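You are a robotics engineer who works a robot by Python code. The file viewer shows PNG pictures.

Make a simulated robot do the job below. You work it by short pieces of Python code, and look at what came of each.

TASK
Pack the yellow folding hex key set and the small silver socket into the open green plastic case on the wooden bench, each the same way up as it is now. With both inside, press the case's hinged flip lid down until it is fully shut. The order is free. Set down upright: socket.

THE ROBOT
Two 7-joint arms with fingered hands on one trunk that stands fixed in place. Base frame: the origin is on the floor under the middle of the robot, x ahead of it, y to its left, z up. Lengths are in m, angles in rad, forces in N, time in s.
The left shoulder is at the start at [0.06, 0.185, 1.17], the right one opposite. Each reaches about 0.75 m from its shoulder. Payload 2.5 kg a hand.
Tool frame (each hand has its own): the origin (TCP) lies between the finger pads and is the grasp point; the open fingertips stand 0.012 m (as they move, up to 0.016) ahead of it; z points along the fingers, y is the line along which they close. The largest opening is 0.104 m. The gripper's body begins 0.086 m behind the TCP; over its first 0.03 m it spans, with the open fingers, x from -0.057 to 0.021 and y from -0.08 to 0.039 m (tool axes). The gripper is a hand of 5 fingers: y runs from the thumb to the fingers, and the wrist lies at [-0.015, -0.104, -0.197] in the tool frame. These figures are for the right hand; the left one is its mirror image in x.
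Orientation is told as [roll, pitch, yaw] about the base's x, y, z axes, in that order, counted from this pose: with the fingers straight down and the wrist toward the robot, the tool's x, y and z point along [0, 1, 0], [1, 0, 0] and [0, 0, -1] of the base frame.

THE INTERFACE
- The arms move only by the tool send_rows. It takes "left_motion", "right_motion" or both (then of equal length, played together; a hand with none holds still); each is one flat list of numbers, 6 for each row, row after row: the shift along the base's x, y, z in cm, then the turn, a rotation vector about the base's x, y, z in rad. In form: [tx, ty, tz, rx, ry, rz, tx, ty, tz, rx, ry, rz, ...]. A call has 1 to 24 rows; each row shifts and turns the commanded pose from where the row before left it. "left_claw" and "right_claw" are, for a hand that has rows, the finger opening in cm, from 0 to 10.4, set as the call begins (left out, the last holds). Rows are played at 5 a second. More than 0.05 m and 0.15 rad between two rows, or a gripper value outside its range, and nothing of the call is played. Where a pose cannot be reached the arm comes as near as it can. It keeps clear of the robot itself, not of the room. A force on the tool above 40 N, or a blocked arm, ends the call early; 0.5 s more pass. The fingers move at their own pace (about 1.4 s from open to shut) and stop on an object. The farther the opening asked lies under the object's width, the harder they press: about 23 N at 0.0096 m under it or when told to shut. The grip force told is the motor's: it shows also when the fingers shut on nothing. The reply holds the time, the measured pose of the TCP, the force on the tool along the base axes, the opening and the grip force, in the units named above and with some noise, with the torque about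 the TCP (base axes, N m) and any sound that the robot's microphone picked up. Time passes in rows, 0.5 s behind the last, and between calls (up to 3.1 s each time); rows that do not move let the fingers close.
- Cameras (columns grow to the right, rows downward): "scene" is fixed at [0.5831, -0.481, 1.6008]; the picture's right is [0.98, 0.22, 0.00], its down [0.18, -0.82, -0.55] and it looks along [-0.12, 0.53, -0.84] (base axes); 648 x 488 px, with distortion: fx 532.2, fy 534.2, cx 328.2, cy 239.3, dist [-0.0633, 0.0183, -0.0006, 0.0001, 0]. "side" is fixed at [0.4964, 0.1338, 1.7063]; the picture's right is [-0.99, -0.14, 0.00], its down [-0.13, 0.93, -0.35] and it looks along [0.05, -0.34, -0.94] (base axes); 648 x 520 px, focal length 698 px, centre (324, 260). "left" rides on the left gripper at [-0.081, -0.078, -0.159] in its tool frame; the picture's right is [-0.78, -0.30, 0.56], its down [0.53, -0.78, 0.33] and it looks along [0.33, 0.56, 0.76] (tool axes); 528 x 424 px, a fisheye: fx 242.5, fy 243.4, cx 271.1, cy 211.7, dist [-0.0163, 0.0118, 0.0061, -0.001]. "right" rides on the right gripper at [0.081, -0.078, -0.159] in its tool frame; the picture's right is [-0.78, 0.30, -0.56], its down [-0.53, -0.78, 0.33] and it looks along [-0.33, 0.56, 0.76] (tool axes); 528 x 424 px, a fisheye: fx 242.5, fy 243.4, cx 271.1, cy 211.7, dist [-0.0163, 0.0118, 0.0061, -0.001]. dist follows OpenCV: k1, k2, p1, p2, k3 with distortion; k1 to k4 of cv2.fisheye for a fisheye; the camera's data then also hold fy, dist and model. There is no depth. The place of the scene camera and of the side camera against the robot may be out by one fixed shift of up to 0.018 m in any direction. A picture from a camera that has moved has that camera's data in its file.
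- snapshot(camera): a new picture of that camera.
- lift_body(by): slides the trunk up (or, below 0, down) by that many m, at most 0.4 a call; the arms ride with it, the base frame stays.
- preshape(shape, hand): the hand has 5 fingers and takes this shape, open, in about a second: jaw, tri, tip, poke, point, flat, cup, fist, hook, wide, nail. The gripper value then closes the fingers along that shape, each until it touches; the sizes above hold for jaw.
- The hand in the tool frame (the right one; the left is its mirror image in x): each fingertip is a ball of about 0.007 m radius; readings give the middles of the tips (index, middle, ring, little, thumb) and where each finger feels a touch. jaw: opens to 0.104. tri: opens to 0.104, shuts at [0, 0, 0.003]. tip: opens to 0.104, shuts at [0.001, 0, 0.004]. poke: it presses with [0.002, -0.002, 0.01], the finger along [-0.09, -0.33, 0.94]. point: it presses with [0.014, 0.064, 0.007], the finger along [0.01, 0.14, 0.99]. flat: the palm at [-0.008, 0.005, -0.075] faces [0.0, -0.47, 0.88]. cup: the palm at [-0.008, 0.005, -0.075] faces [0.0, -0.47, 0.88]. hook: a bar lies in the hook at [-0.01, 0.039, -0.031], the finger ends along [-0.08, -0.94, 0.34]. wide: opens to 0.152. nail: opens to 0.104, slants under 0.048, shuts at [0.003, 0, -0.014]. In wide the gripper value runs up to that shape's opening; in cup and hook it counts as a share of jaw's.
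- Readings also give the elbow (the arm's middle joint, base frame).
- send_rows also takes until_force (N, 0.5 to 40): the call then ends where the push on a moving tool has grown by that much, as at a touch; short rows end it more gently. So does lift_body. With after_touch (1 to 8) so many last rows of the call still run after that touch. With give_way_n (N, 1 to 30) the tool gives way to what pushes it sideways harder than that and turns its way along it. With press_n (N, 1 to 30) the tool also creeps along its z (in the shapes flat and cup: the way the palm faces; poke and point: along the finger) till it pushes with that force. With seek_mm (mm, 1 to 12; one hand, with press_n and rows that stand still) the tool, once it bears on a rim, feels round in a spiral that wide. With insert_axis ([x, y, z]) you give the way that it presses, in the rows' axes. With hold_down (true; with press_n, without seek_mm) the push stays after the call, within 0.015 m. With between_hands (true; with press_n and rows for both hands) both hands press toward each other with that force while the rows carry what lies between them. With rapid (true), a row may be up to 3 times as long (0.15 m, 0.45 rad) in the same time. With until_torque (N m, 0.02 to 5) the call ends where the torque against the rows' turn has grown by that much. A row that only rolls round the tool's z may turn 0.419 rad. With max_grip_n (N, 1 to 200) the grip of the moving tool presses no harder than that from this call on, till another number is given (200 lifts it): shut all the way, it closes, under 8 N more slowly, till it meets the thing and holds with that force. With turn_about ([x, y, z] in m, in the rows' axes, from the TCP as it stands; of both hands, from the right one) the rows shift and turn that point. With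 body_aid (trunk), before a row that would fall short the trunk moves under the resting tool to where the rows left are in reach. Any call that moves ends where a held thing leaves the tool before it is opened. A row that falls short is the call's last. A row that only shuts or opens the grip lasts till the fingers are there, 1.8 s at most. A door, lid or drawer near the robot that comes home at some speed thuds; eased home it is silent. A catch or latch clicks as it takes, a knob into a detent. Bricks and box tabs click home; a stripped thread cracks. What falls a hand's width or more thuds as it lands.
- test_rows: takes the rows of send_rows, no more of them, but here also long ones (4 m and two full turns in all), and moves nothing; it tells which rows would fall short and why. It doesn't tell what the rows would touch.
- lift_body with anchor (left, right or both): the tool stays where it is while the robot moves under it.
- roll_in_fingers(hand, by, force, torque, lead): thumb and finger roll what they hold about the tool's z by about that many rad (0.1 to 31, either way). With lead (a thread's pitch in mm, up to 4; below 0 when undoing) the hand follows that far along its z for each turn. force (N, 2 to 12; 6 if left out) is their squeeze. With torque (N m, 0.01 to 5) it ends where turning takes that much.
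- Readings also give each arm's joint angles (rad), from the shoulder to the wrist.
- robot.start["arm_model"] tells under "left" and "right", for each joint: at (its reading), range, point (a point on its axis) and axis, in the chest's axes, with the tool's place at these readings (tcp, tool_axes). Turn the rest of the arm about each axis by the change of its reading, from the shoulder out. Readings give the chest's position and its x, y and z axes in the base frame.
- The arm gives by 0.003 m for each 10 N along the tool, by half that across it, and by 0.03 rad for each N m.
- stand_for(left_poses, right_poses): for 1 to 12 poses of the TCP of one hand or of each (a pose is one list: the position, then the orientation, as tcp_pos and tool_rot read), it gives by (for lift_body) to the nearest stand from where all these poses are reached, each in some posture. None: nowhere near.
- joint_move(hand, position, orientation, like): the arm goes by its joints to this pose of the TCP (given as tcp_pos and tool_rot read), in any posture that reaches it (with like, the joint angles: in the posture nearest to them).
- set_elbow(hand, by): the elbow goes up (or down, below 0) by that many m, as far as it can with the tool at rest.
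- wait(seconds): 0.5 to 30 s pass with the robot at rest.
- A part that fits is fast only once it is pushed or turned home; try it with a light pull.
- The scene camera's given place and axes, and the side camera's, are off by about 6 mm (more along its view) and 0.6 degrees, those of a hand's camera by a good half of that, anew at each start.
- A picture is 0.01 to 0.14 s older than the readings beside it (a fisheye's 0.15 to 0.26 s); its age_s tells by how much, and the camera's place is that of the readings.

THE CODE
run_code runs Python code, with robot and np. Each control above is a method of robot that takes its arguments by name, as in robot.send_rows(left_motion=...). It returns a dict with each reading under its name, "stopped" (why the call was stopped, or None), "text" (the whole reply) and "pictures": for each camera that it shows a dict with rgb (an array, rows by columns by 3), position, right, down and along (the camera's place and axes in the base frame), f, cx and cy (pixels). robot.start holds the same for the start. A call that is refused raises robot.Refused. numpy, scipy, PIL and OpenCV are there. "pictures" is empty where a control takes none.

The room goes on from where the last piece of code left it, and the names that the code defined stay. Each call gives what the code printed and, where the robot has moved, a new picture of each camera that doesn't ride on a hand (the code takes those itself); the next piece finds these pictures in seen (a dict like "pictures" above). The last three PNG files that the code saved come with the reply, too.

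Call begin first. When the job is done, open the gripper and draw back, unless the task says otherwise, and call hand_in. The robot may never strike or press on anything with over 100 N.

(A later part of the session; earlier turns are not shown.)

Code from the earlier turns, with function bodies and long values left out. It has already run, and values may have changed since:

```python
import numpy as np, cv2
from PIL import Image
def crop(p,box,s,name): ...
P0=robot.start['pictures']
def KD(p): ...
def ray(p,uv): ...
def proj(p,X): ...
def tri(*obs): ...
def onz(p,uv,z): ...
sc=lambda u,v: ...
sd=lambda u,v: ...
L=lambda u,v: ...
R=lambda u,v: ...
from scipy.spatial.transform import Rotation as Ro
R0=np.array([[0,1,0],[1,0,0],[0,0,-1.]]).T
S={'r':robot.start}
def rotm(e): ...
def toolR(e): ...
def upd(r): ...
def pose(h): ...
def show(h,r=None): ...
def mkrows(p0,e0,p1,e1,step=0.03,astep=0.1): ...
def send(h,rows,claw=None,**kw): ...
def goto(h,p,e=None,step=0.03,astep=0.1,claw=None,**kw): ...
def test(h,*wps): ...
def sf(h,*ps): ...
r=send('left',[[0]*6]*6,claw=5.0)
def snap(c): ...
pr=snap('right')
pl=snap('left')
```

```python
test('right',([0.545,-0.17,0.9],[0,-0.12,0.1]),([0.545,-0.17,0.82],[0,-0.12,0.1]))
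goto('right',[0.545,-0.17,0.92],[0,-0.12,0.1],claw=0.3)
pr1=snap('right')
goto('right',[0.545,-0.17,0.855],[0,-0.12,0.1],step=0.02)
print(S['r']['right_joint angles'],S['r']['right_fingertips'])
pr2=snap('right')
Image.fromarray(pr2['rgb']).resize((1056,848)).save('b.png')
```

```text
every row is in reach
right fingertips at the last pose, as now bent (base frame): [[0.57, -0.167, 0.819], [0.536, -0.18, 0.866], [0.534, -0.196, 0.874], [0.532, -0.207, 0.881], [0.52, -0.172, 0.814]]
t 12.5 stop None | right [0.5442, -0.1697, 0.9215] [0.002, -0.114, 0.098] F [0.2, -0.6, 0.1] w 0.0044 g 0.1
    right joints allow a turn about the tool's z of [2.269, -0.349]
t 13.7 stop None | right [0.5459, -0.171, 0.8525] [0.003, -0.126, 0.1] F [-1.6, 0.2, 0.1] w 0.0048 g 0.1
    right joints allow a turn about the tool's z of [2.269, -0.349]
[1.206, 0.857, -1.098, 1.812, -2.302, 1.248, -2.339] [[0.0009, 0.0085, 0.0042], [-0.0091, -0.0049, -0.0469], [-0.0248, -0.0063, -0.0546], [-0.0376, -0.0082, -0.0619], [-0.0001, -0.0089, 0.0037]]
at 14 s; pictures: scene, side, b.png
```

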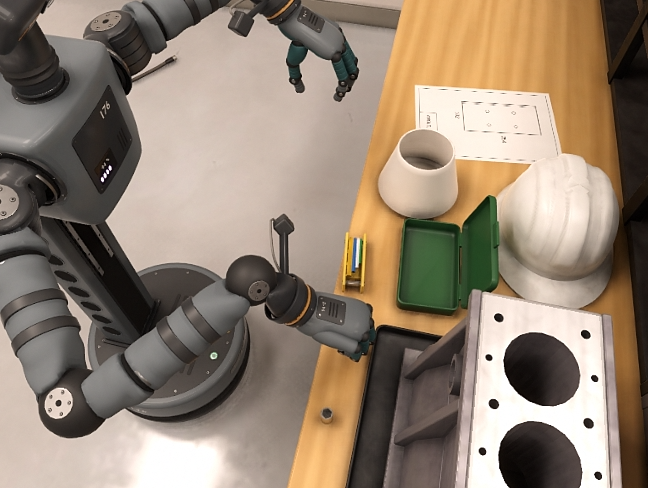

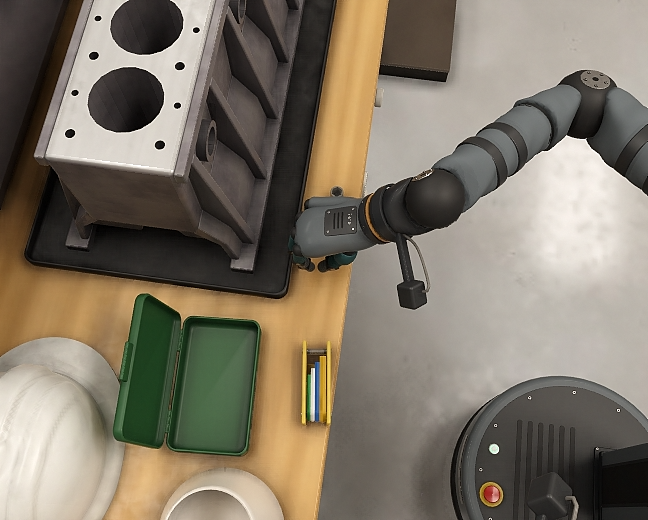

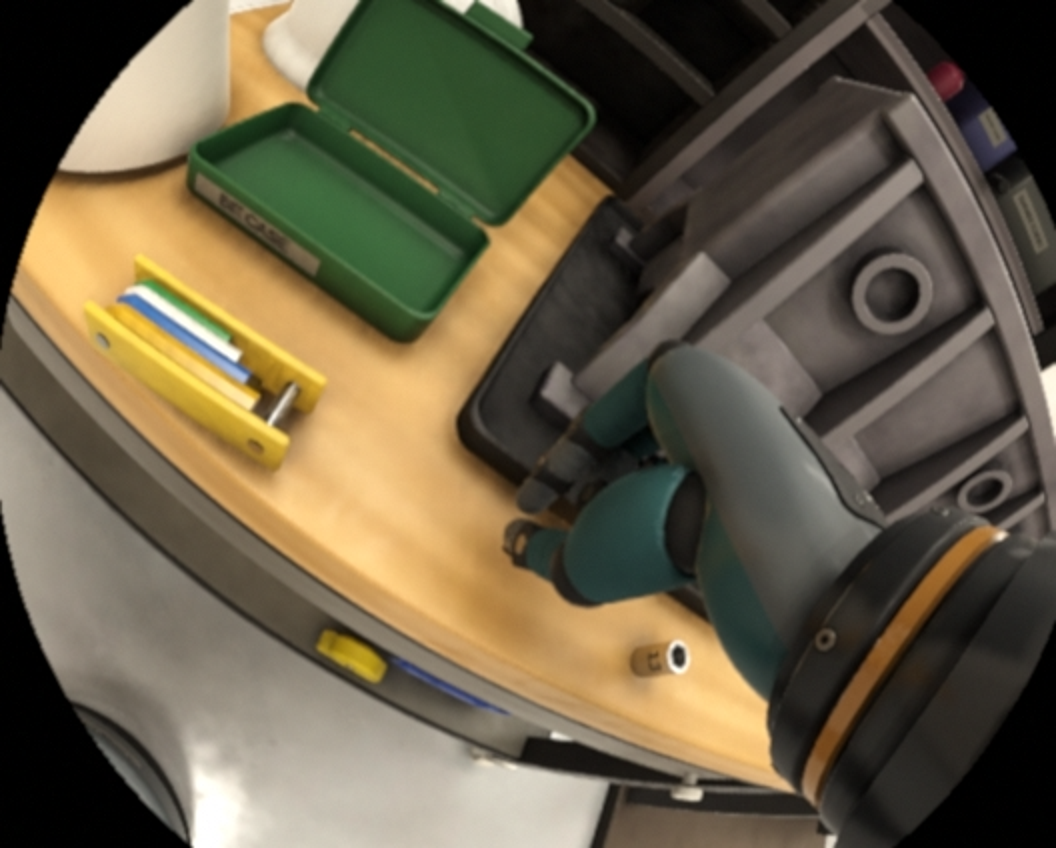

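```python
r=send('right',[[0,0,-0.3,0,0,0]]*18,until_force=3); print(r['text'])
def tips(h):
    p,e=pose(h); return (p+np.array(S['r'][h+'_fingertips'])@toolR(e).T).round(4)
print(tips('right'))
r=upd(robot.wait(seconds=0.5)); show('right'); print(tips('right'))
pr3=snap('right'); ps3=snap('side'); pc3=snap('scene'); T3=tips('right'); pose3=pose('right')
Image.fromarray(pr3['rgb']).resize((1056,848),Image.BICUBIC).save('b.png')
def mark(p,pts,box,s,name,lines=()):
    im=Image.fromarray(p['rgb']).crop(box); im=np.array(im.resize((im.width*s,im.height*s),Image.BICUBIC))
    f=lambda X:((proj(p,X)+.5-np.array(box[:2]))*s-.5)
    if len(pts):
        for u,v in f(pts): cv2.drawMarker(im,(int(round(u)),int(round(v))),(255,0,0),cv2.MARKER_CROSS,12,1)
    for ln in lines:
        ln=np.array(ln); q=np.vstack([np.linspace(ln[i],ln[i+1],8) for i in range(len(ln)-1)])
        cv2.polylines(im,[f(q).round().astype(np.int32)],False,(255,0,255),1,cv2.LINE_AA)
    Image.fromarray(im).save(name)
mark(ps3,T3[[0,4]],(270,220,370,320),8,'a.png')
mark(pr3,T3[[0,4]],(220,220,320,320),8,'c.png')
```

```text
t: 16.6
left_tcp_pos: [0.4175, 0.1803, 1.0081]
left_tool_rot: [-0.001, 0.0, 0.001]
left_wrist_force: [-0.2, -0.3, 0.7]
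left_ft_torque: [0.0, -0.01, 0.01]
left_width: 0.0494
left_finger_force: 0.1
left_shape: jaw
left_fingertips: [[-0.0061, 0.0316, 0.0045], [0.0107, 0.0321, 0.0042], [0.0267, 0.0328, 0.0003], [0.0421, 0.0345, -0.0121], [0.0002, -0.0328, 0.0028]]
left_joint angles: [1.735, 0.972, -1.058, 2.082, 1.386, -1.785, 1.019]
left_elbow: [0.2222, 0.3974, 1.0804]
right_tcp_pos: [0.5459, -0.169, 0.8261]
right_tool_rot: [0.004, -0.126, 0.097]
right_wrist_force: [-1.0, 0.0, 2.1]
right_ft_torque: [0.03, 0.06, -0.01]
right_width: 0.0022
right_finger_force: 0.0
right_shape: tip
right_fingertips: [[0.0009, 0.0085, 0.0042], [-0.0091, -0.0049, -0.0469], [-0.0248, -0.0063, -0.0546], [-0.0376, -0.0082, -0.0619], [-0.0001, -0.0089, 0.0037]]
right_touch: [-, -, -, -, [0.0045, -0.0137, 0.0123]]
right_joint angles: [1.148, 0.853, -1.124, 1.799, -2.36, 1.185, -2.314]
right_elbow: [0.2379, -0.379, 0.9675]
right joints allow a turn about the tool's z of: [2.269, -0.349]
trunk travel left (down, up): [-0.596, 0.254]
chest position: [0.003, -0.0, 1.0404]
chest axes: [[1.0, 0.0, -0.0033], [0.0, 1.0, -0.0002], [0.0033, 0.0002, 1.0]]
stopped in row 12 (right hand): the force on the tool changed by as much as was asked; the commanded pose now lies on the row's line, as far along as the tool got
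[[ 0.5547 -0.1672  0.823 ]
 [ 0.5361 -0.1793  0.872 ]
 [ 0.5353 -0.1952  0.8794]
 [ 0.5337 -0.2082  0.8863]
 [ 0.5376 -0.1699  0.8213]]
t 17.1 stop None | right [0.5458, -0.169, 0.826] [0.004, -0.126, 0.097] F [0.6, 0.2, 1.3] w 0.0032 g 0.1
    left_mean force [-0.14, -0.2, -0.18]
    right_mean force [-0.64, 0.25, 2.64]
    right_touch [None, None, None, None, [0.0036, -0.0134, 0.0129]]
[[ 0.5546 -0.1672  0.8229]
 [ 0.536  -0.1793  0.8719]
 [ 0.5352 -0.1952  0.8793]
 [ 0.5336 -0.2082  0.8862]
 [ 0.5375 -0.1699  0.8212]]
at 17 s; pictures: scene, side, b.png, a.png, c.png
```

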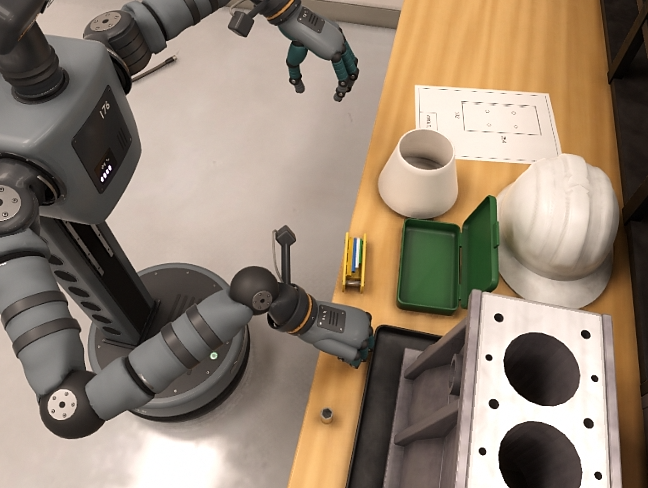

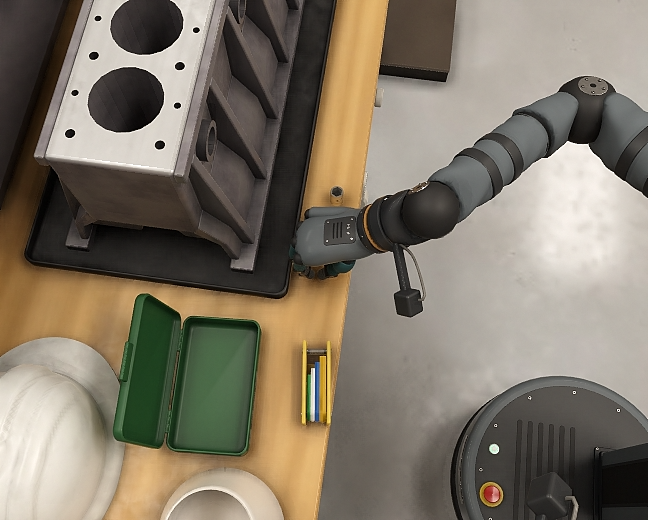

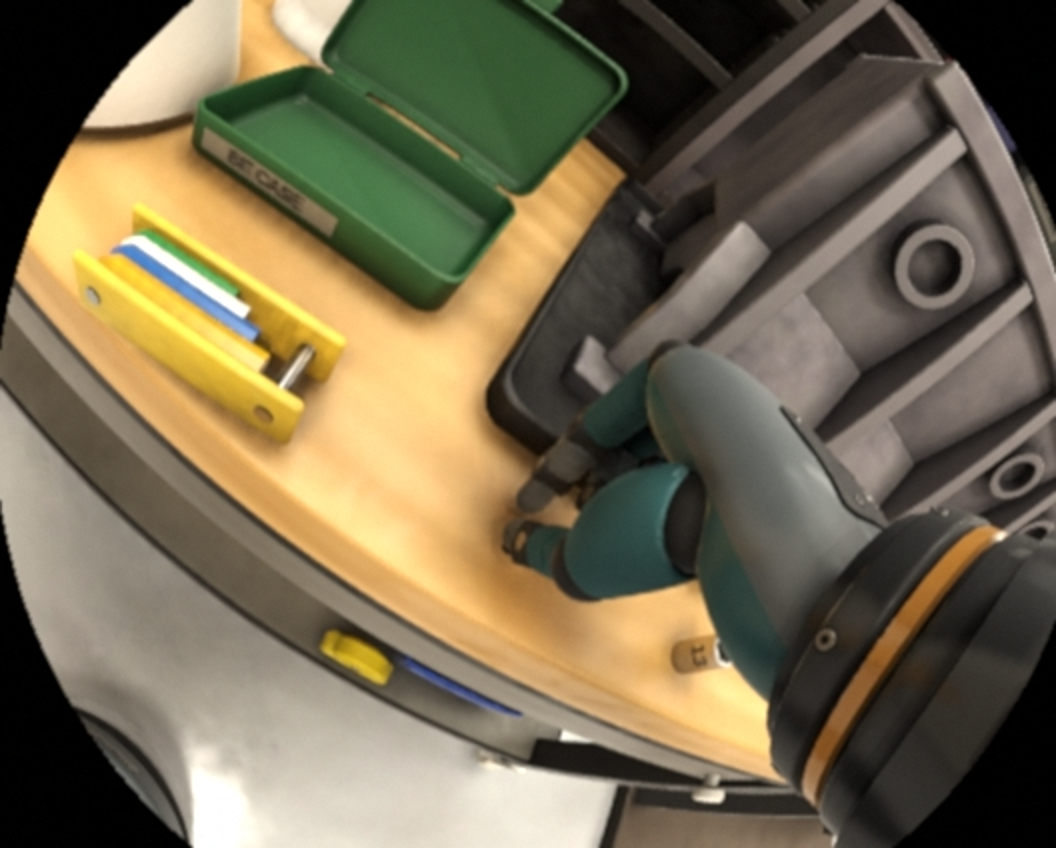

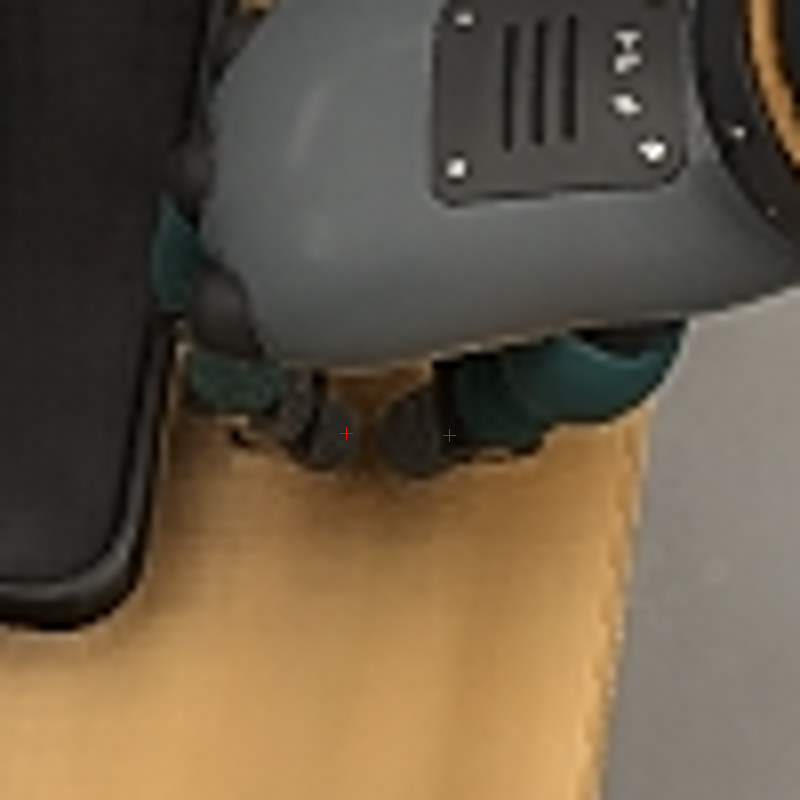

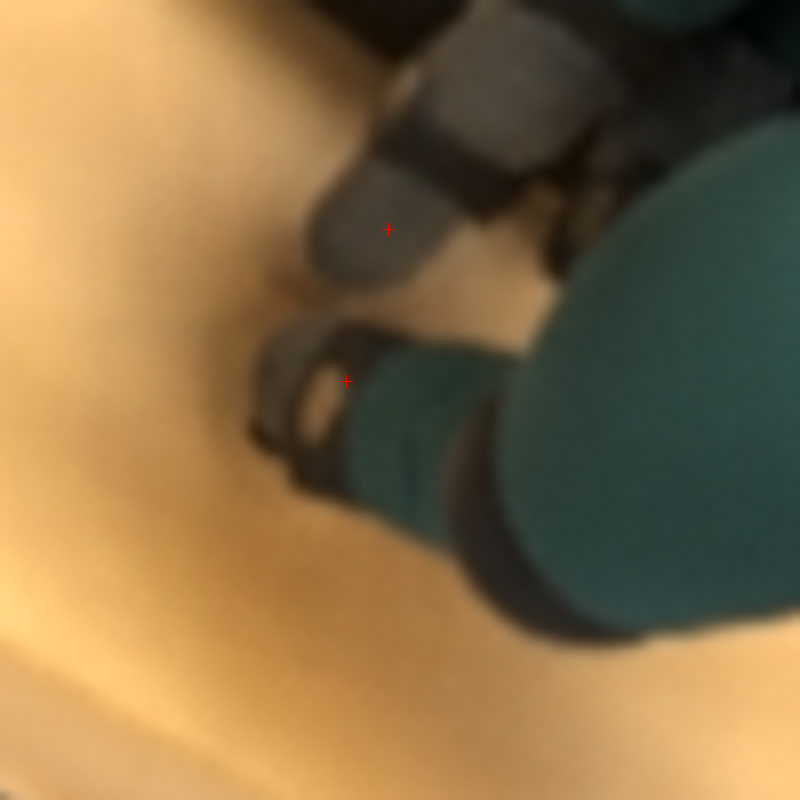

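```python
ZT=0.812
goto('right',[0.53,-0.165,0.93],[0,-0.12,0.1])
pr4=snap('right')
test('right',([0.46,-0.12,1.05],[0.5,0,0]),([0.46,-0.08,1.15],[1.2,0,0]))
```

```text
t 18.5 stop None | right [0.529, -0.1651, 0.9297] [-0.006, -0.119, 0.106] F [0.2, 0.9, 0.5] w 0.0036 g 0.0
    right joints allow a turn about the tool's z of [2.269, -0.349]
every row is in reach
right fingertips at the last pose, as now bent (base frame): [[0.469, -0.077, 1.149], [0.457, -0.128, 1.158], [0.454, -0.141, 1.146], [0.453, -0.152, 1.138], [0.451, -0.078, 1.148]]
at 19 s; pictures: scene, side
```

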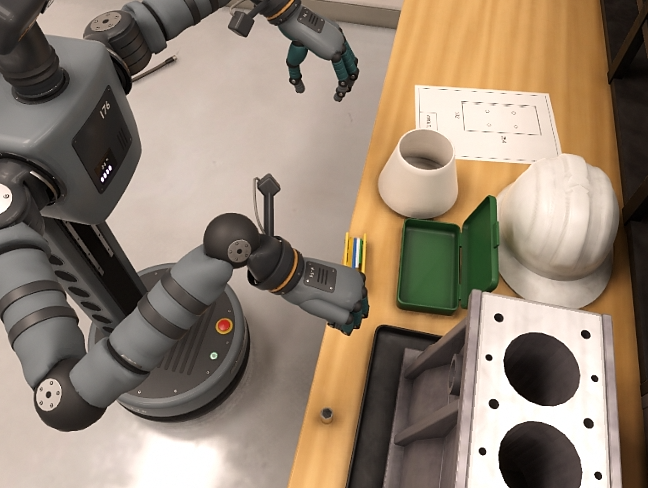

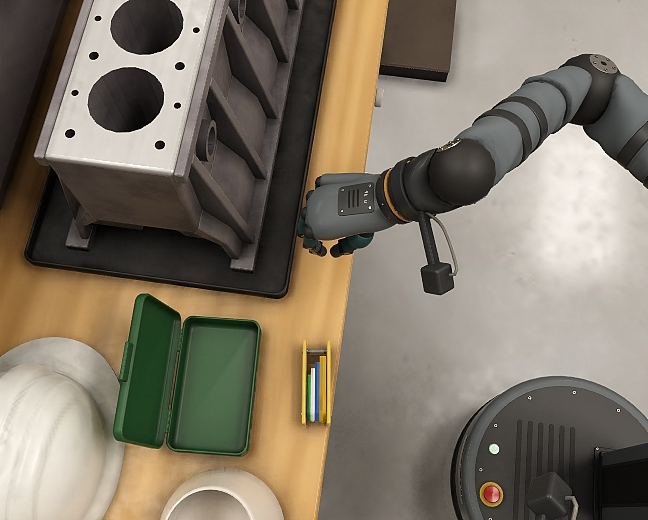

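```python
goto('right',[0.46,-0.12,1.05],[0.5,0,0])
goto('right',[0.44,-0.06,1.2],[1.2,0,0])
def profile(h,p,s=4000):
    pos,e=pose(h); Rm=toolR(e)
    ys=np.arange(-0.09,0.09,1/s); zs=np.arange(-0.11,0.03,1/s)
    Y,Z=np.meshgrid(ys,zs)
    X=pos+Y.reshape(-1,1)*Rm[:,1]+Z.reshape(-1,1)*Rm[:,2]
    c=(X-p['position'])@np.array([p['right'],p['down'],p['along']]).T
    u=(c[:,0]/c[:,2]*p['f']+p['cx']).reshape(Y.shape).astype(np.float32); v=(c[:,1]/c[:,2]*p['f']+p['cy']).reshape(Y.shape).astype(np.float32)
    im=cv2.remap(p['rgb'],u,v,cv2.INTER_CUBIC)
    im=(255*(im/255.)**0.7).astype(np.uint8)
    for y in np.arange(-0.08,0.09,0.01):
        for z in np.arange(-0.1,0.03,0.01):
            cv2.circle(im,(int(round((y+0.09)*s)),int(round((z+0.11)*s))),1 if abs(y)>1e-6 and abs(z)>1e-6 else 2,(255,255,0),-1)
    for t in np.array(S['r'][h+'_fingertips'])[[0,4]]:
        cv2.drawMarker(im,(int((t[1]+0.09)*s),int((t[2]+0.11)*s)),(255,0,0),cv2.MARKER_CROSS,12,1)
    return im
ims=[]
for w in (1.8,3.0):
    send('right',[[0]*6]*5,claw=w); ims.append(profile('right',snap('side')))
upd(robot.preshape(shape='jaw',hand='right'))
for w in (3.3,4.5):
    send('right',[[0]*6]*7,claw=w); ims.append(profile('right',snap('side')))
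Image.fromarray(np.vstack([np.hstack(ims[:2]),np.hstack(ims[2:])])).save('a.png')
```

```text
t 20.3 stop None | right [0.4602, -0.1205, 1.0503] [0.499, 0.0, -0.003] F [-0.1, 0.1, 0.5] w 0.0036 g 0.0
    right joints allow a turn about the tool's z of [2.094, -0.698]
t 22.2 stop None | right [0.4408, -0.06, 1.1997] [1.204, 0.002, 0.001] F [0.0, -0.9, 0.4] w 0.0036 g 0.1
    right joints allow a turn about the tool's z of [1.745, -1.047]
at 31 s; pictures: scene, side, a.png
```

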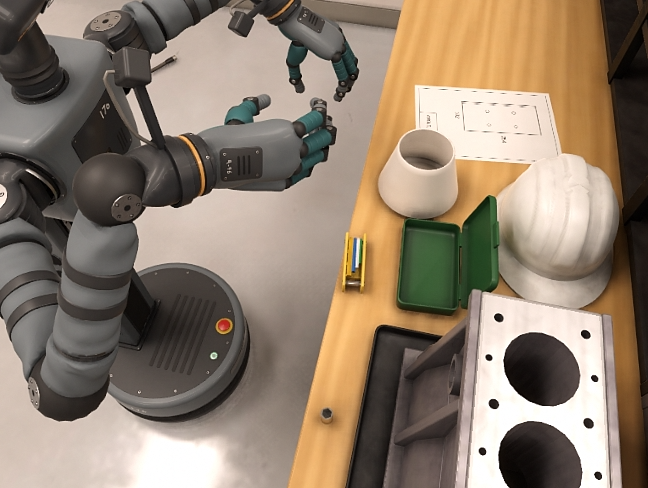

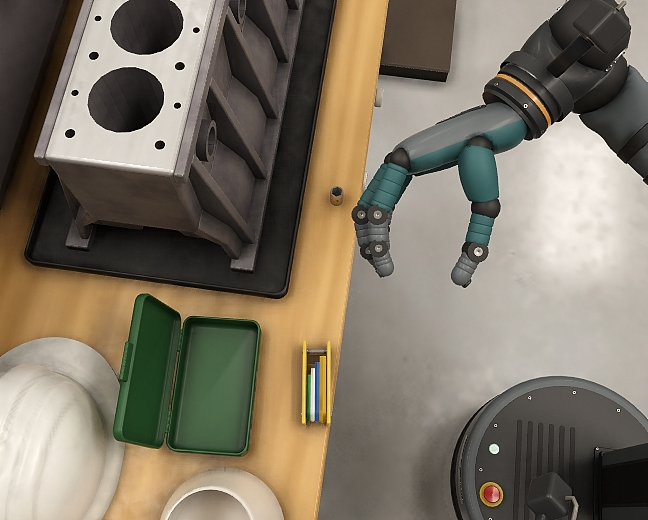

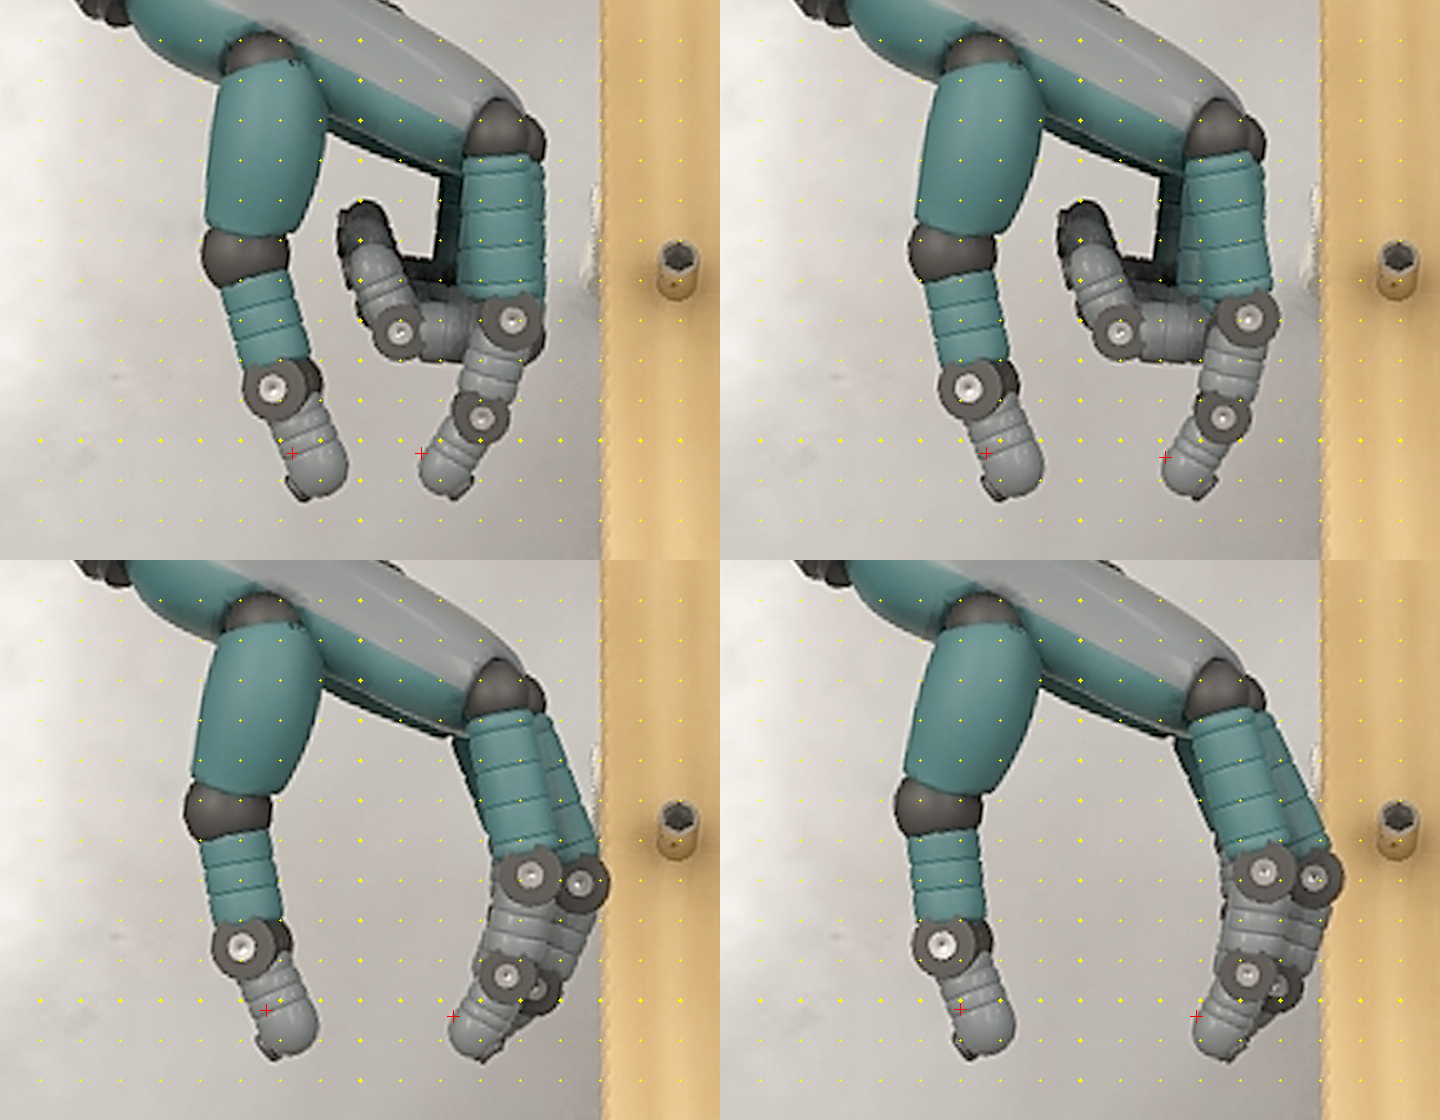

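```python
def rect(p,z,x0,x1,y0,y1,s=5000,grid=0.01):
    # top view: up = +x, left = +y
    xs=np.arange(x1,x0,-1/s); ys=np.arange(y1,y0,-1/s)
    Y,X=np.meshgrid(ys,xs)
    uv=proj(p,np.c_[X.ravel(),Y.ravel(),np.full(X.size,z)]).astype(np.float32)
    im=cv2.remap(p['rgb'],uv[:,0].reshape(X.shape),uv[:,1].reshape(X.shape),cv2.INTER_CUBIC)
    im=(255*(im/255.)**0.75).astype(np.uint8)
    if grid:
      for x in np.arange(np.ceil(x0/grid)*grid,x1,grid):
        cv2.putText(im,'%.2f'%x,(0,int((x1-x)*s)+4),0,0.4,(255,0,0),1)
        for y in np.arange(np.ceil(y0/grid)*grid,y1,grid):
            cv2.circle(im,(int(round((y1-y)*s)),int(round((x1-x)*s))),1,(255,0,0),-1)
      for y in np.arange(np.ceil(y0/grid)*grid,y1,grid): cv2.putText(im,'%.2f'%y,(int((y1-y)*s)-15,12),0,0.35,(255,0,0),1)
    return im
# side camera corrected by the fingertip views
SOFF=np.array([-0.005,-0.001,0])
def cs(p):
    q=dict(p); q['position']=np.array(p['position'])+SOFF; return q
sidep=snap('side')
Image.fromarray(rect(cs(sidep),0.838,0.48,0.72,-0.11,0.11)).save('a.png')
Image.fromarray(rect(pr1,0.838,0.48,0.72,-0.11,0.11)).save('b.png')
Image.fromarray(rect(pr3,0.838,0.48,0.72,-0.11,0.11)).save('c.png')
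```

```text
at 31 s; pictures: a.png, b.png, c.png
```

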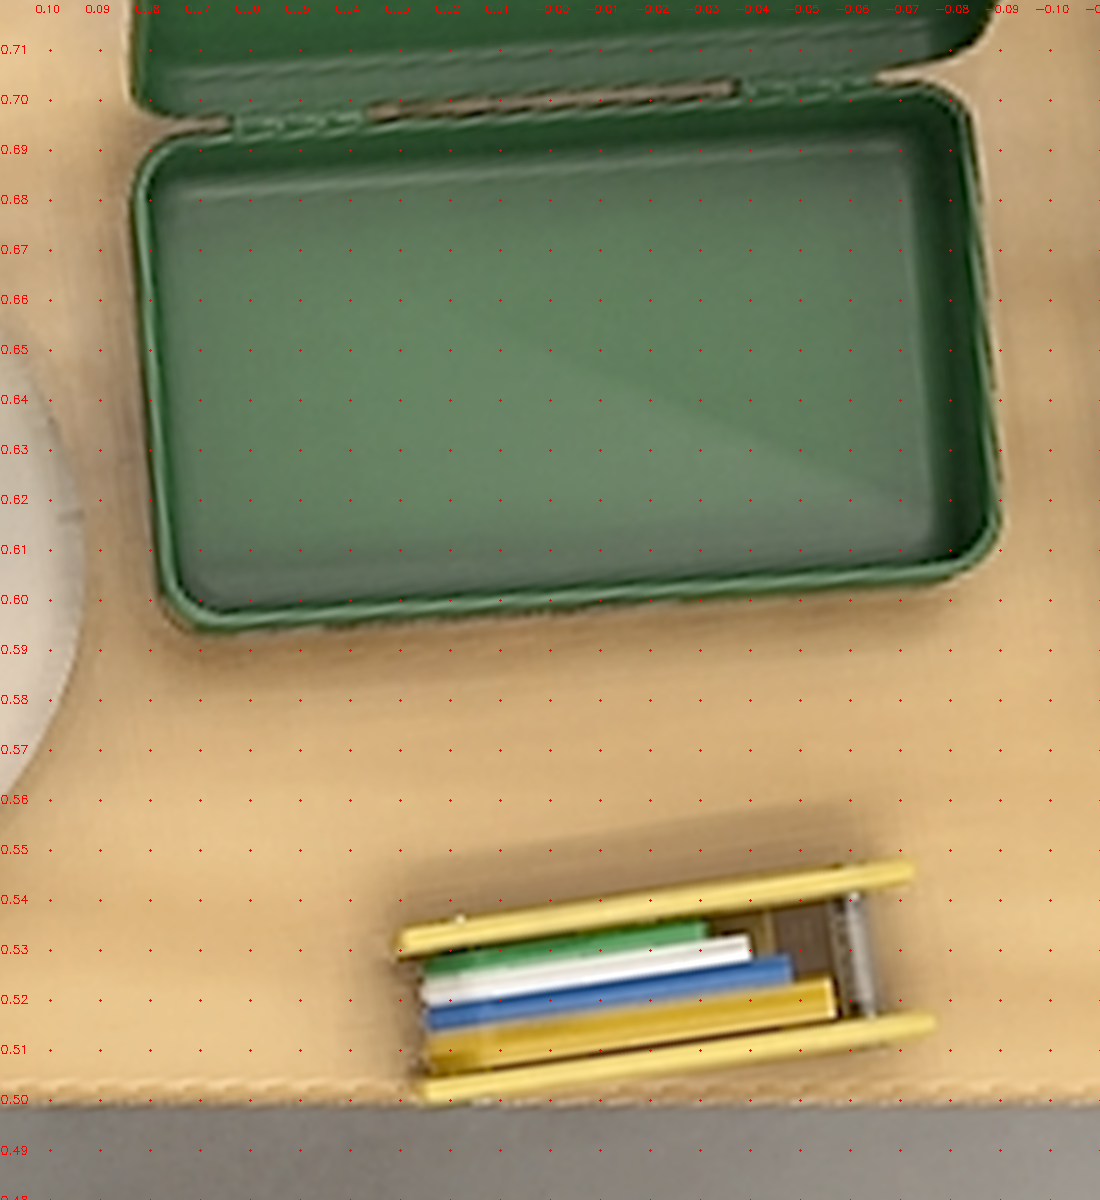

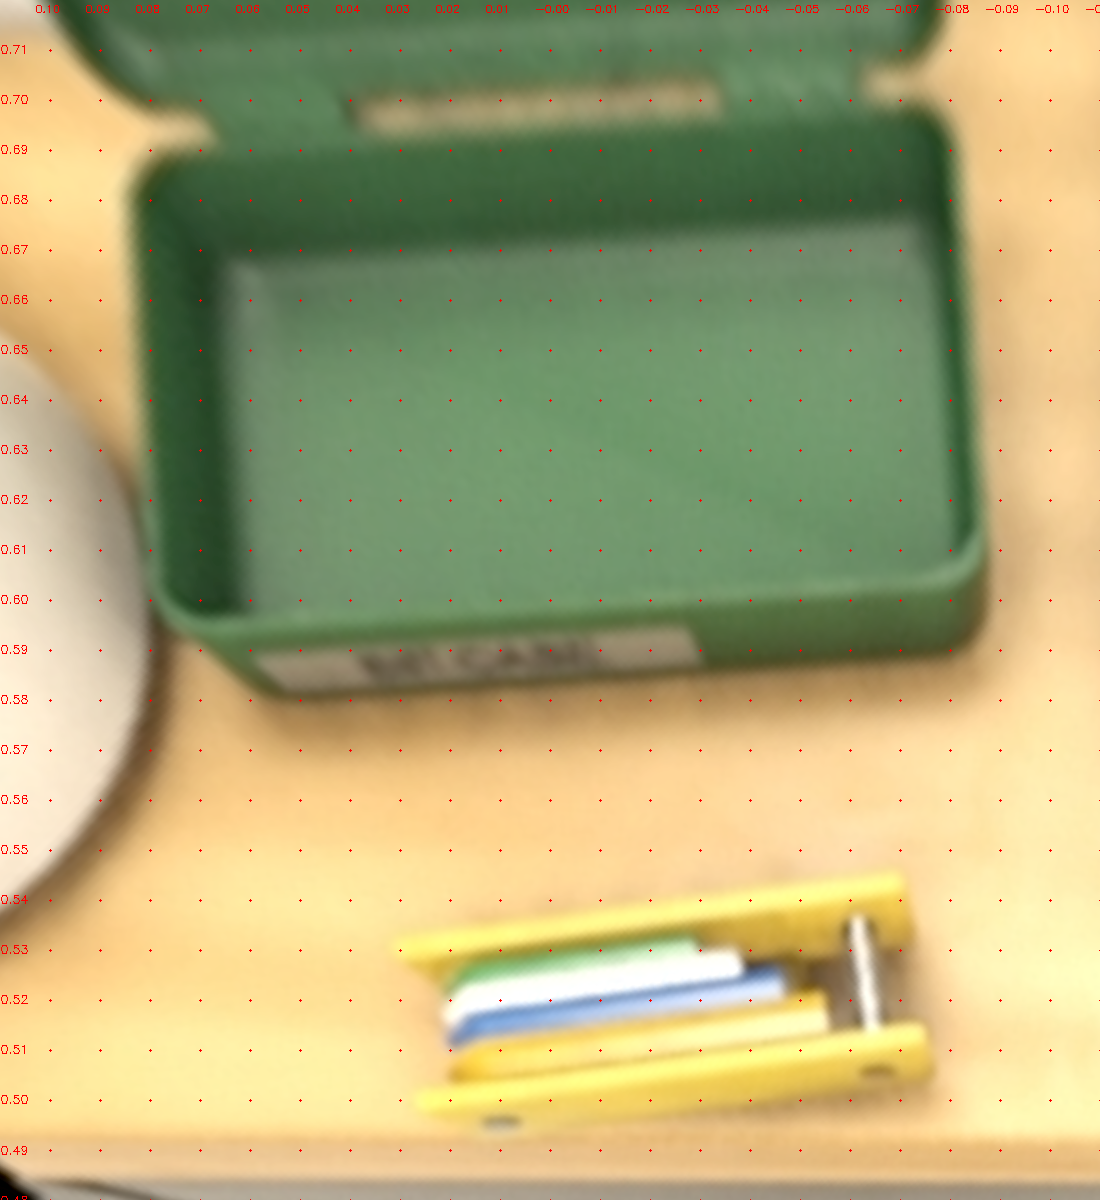

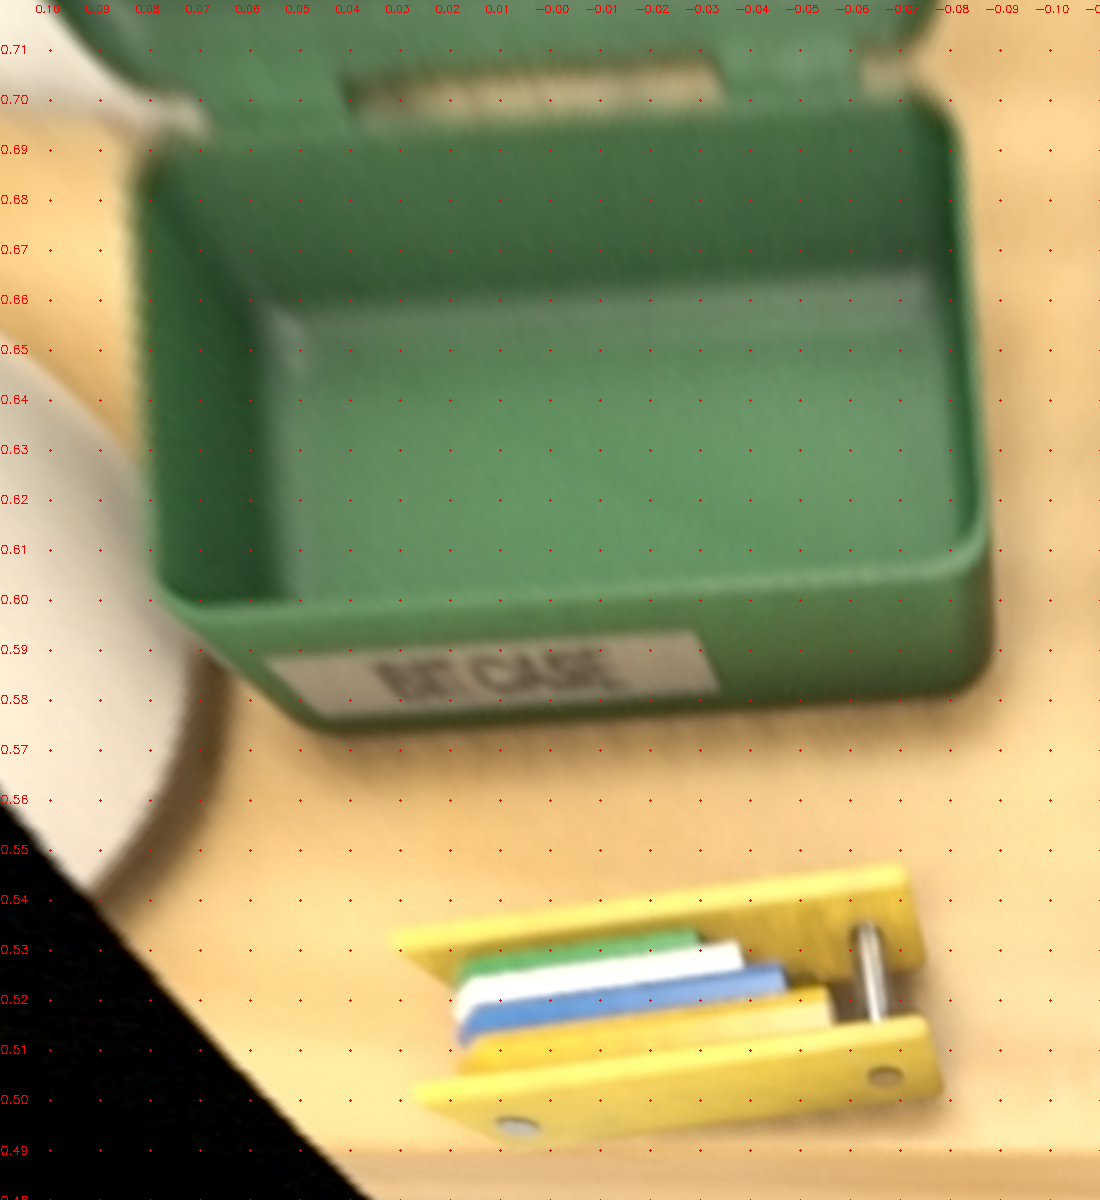

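```python
ims=[]
upd(robot.preshape(shape='tri',hand='right'))
for w in (3.4,4.2):
    r=send('right',[[0]*6]*7,claw=w); ims.append(profile('right',cs(snap('side')))); print(r['right_fingertips'])
r=upd(robot.preshape(shape='poke',hand='right')); ims.append(profile('right',cs(snap('side')))); print(r['right_fingertips'])
r=upd(robot.preshape(shape='point',hand='right')); ims.append(profile('right',cs(snap('side')))); print(r['right_fingertips'])
Image.fromarray(np.vstack([np.hstack(ims[:2]),np.hstack(ims[2:])])).save('a.png')
upd(robot.preshape(shape='tip',hand='right'))
goto('right',[0.45,-0.2,1.1],[0.4,0,0],claw=3.6)
goto('right',[0.47,-0.28,1.0],[0,-0.1,0.1])
```

```text
[[0.0079, 0.0241, 0.0045], [-0.0089, 0.0243, 0.0045], [-0.0254, -0.0071, -0.0558], [-0.036, -0.0082, -0.0614], [0.0003, -0.0248, 0.0029]]
[[0.0078, 0.0266, 0.0034], [-0.0089, 0.0283, 0.0038], [-0.0254, -0.0071, -0.0558], [-0.036, -0.0082, -0.0614], [-0.0003, -0.0289, 0.0027]]
[[0.0017, 0.0057, 0.0051], [-0.0092, -0.0043, -0.0426], [-0.025, -0.0072, -0.0492], [-0.0375, -0.0089, -0.0569], [0.0104, 0.001, -0.0379]]
[[0.0134, 0.063, -0.0009], [-0.0107, -0.0078, -0.0528], [-0.0255, -0.0109, -0.0578], [-0.0378, -0.0115, -0.0615], [0.0186, 0.0317, -0.027]]
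t 44.1 stop None | right [0.4495, -0.2005, 1.1004] [0.403, -0.006, 0.005] F [-0.1, -0.1, 0.4] w 0.0377 g 0.0
    right joints allow a turn about the tool's z of [1.745, -0.524]
t 45.5 stop None | right [0.4692, -0.2801, 1.0003] [0.0, -0.099, 0.1] F [-0.6, -0.1, -0.6] w 0.0377 g 0.1
    right joints allow a turn about the tool's z of [2.443, -0.175]
at 45 s; pictures: scene, side, a.png
```

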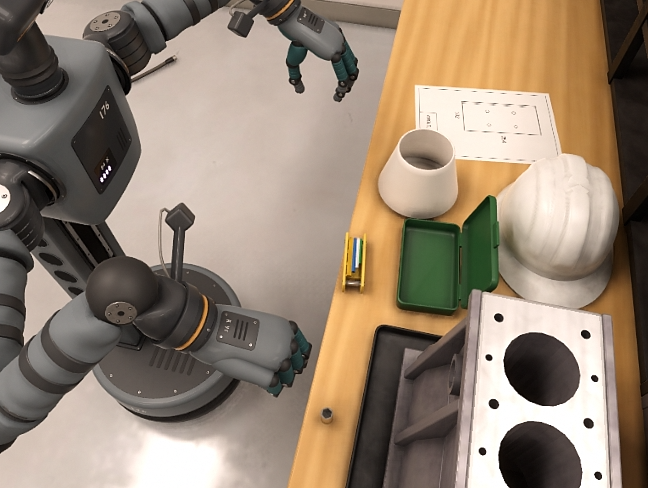

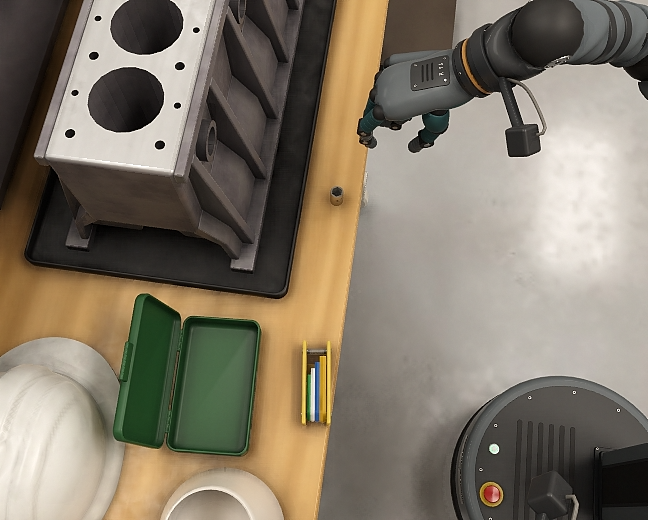

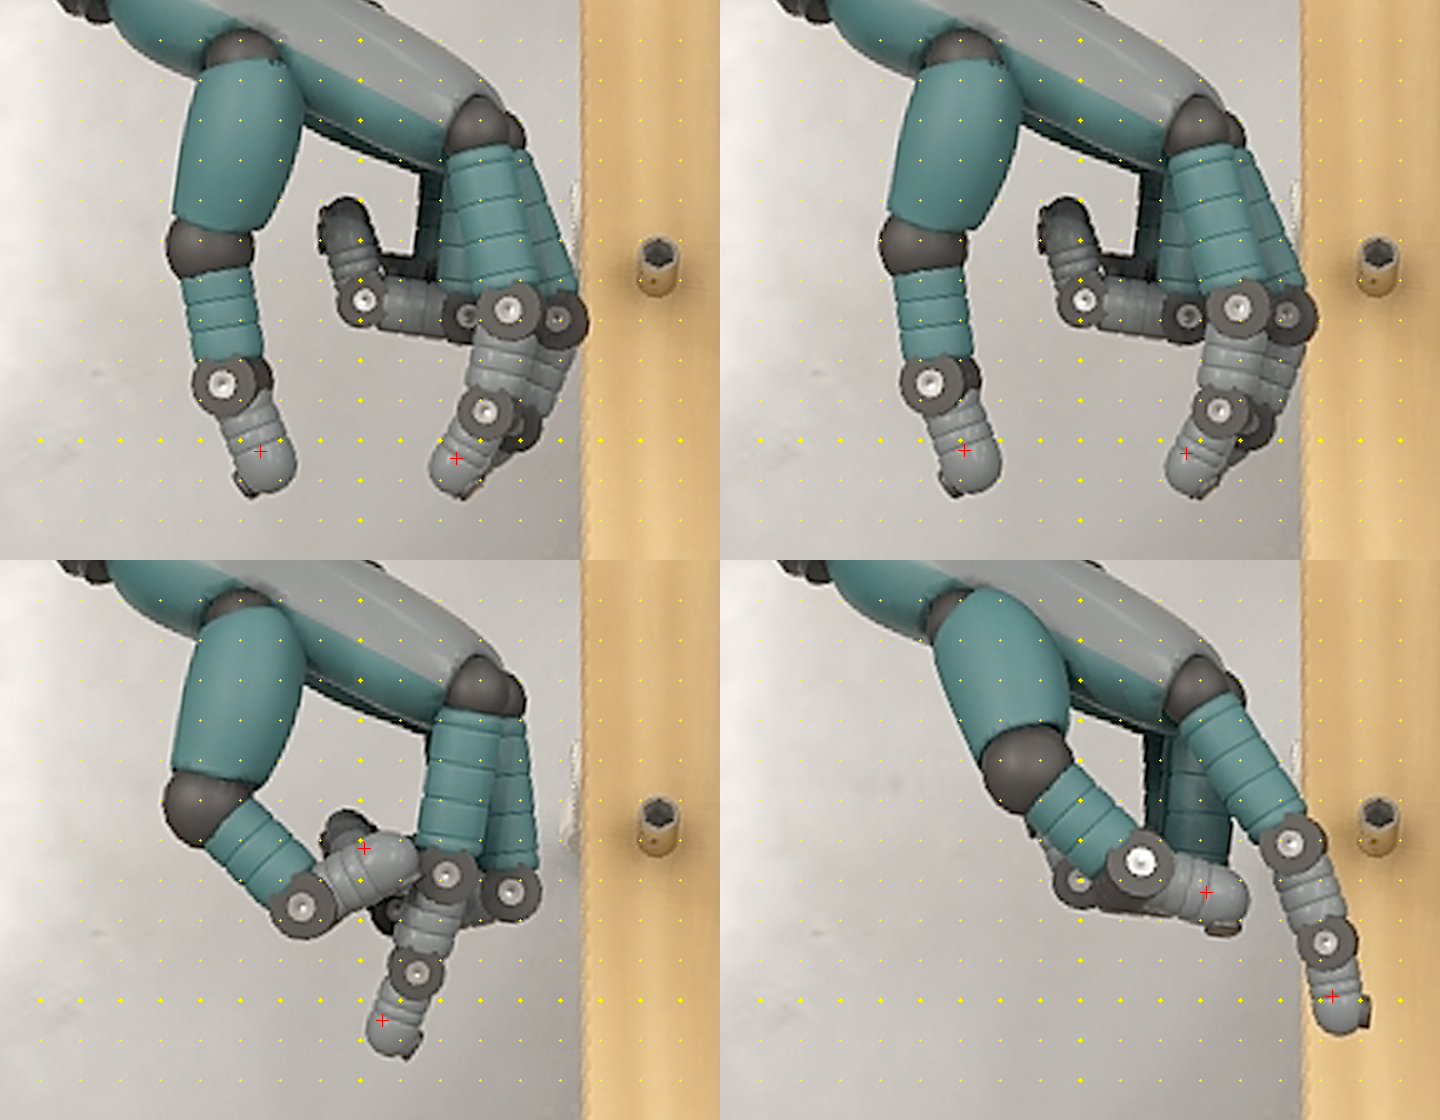

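```python
goto('right',[0.46,-0.33,1.0],[0,-0.1,0.1])
upd(robot.preshape(shape='tri',hand='left'))
EP=[0,-0.1,0.135]; EC=[0,-0.1,0.065]
test('left',([0.52,-0.02,0.93],EP),([0.5235,-0.02,0.8325],EP),([0.5235,-0.02,0.9],EP),([0.647,0.02,0.9],EC),([0.647,0.02,0.83],EC),([0.657,0.02,0.83],EC))
```

```text
t 46.4 stop None | right [0.4601, -0.3289, 1.0003] [0.003, -0.101, 0.101] F [0.3, 1.0, 0.3] w 0.0377 g 0.1
    right joints allow a turn about the tool's z of [2.443, -0.175]
every row is in reach
left fingertips at the last pose, as now bent (base frame): [[0.715, 0.016, 0.832], [0.715, 0.033, 0.831], [0.643, 0.044, 0.879], [0.64, 0.055, 0.884], [0.599, 0.016, 0.822]]
at 47 s; pictures: scene, side
```

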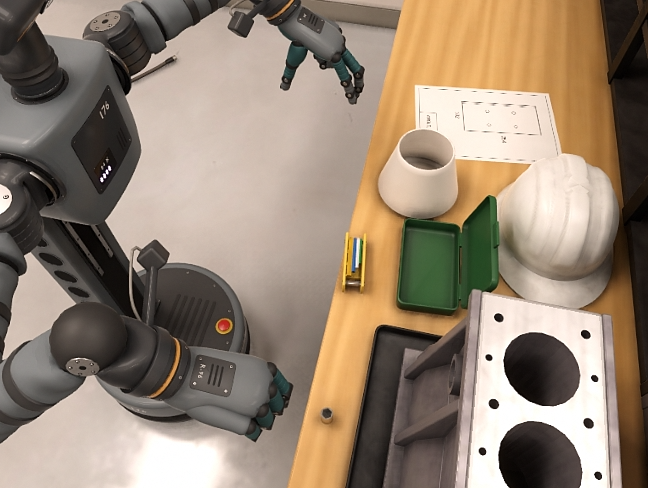

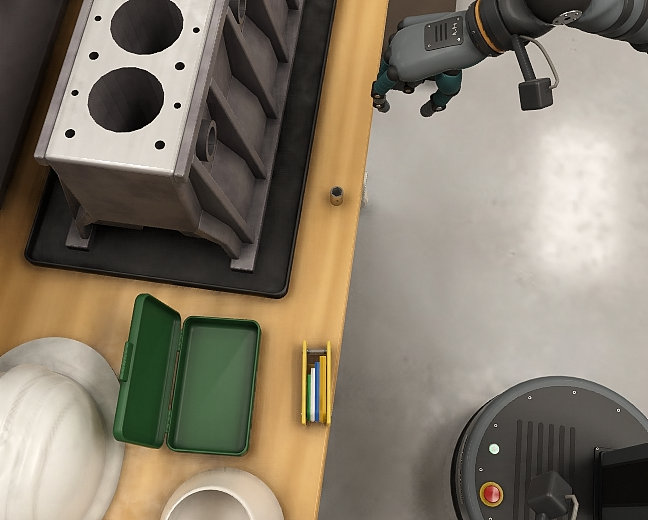

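```python
goto('left',[0.48,0.0,0.98],EP,claw=5.4)
goto('left',[0.5225,-0.019,0.89],EP,step=0.02)
goto('left',[0.5225,-0.019,0.865],EP,step=0.01)
r=upd(robot.wait(seconds=0.5)); show('left'); print(tips('left'))
pl1=snap('left')
def box2(c,yaw,lx,ly,z):
    Rz=rotm([0,0,yaw]); return [np.array([c[0],c[1],z])+Rz@np.array([a*lx/2,b*ly/2,0]) for a,b in [(1,1),(1,-1),(-1,-1),(-1,1),(1,1)]]
HEX=box2((0.5235,-0.022),0.135,0.034,0.103,0.838); CASE=box2((0.649,-0.002),0.065,0.099,0.168,0.839)
mark(pl1,tips('left')[[0,1,4]],(130,60,430,360),4,'a.png',[HEX,CASE])
Image.fromarray(rect(pl1,0.838,0.48,0.72,-0.11,0.11,s=4000)).save('b.png')
```

```text
t 49.3 stop None | left [0.479, 0.0011, 0.9788] [-0.001, -0.095, 0.135] F [-0.5, 0.5, -0.1] w 0.0536 g 0.0
    left joints allow a turn about the tool's z of [2.443, -1.396]
t 51.6 stop None | left [0.5234, -0.0212, 0.8914] [0.0, -0.104, 0.138] F [-0.2, -0.1, -0.4] w 0.0536 g 0.0
    left joints allow a turn about the tool's z of [2.094, -1.222]
t 52.5 stop None | left [0.5222, -0.0181, 0.8643] [0.002, -0.102, 0.126] F [0.2, -0.3, 0.0] w 0.0536 g 0.0
    left joints allow a turn about the tool's z of [2.269, -1.222]
t 53.0 stop None | left [0.5222, -0.018, 0.8643] [0.001, -0.102, 0.127] F [0.5, 0.4, 0.6] w 0.0536 g 0.0
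    left_mean force [-0.01, 0.01, -0.74]
    right_mean force [-0.14, 0.04, -0.27]
[[ 0.5576 -0.0222  0.8644]
 [ 0.5556 -0.0048  0.8634]
 [ 0.5065  0.0051  0.9185]
 [ 0.504   0.0164  0.9254]
 [ 0.4884 -0.0226  0.8578]]
at 53 s; pictures: scene, side, a.png, b.png
```

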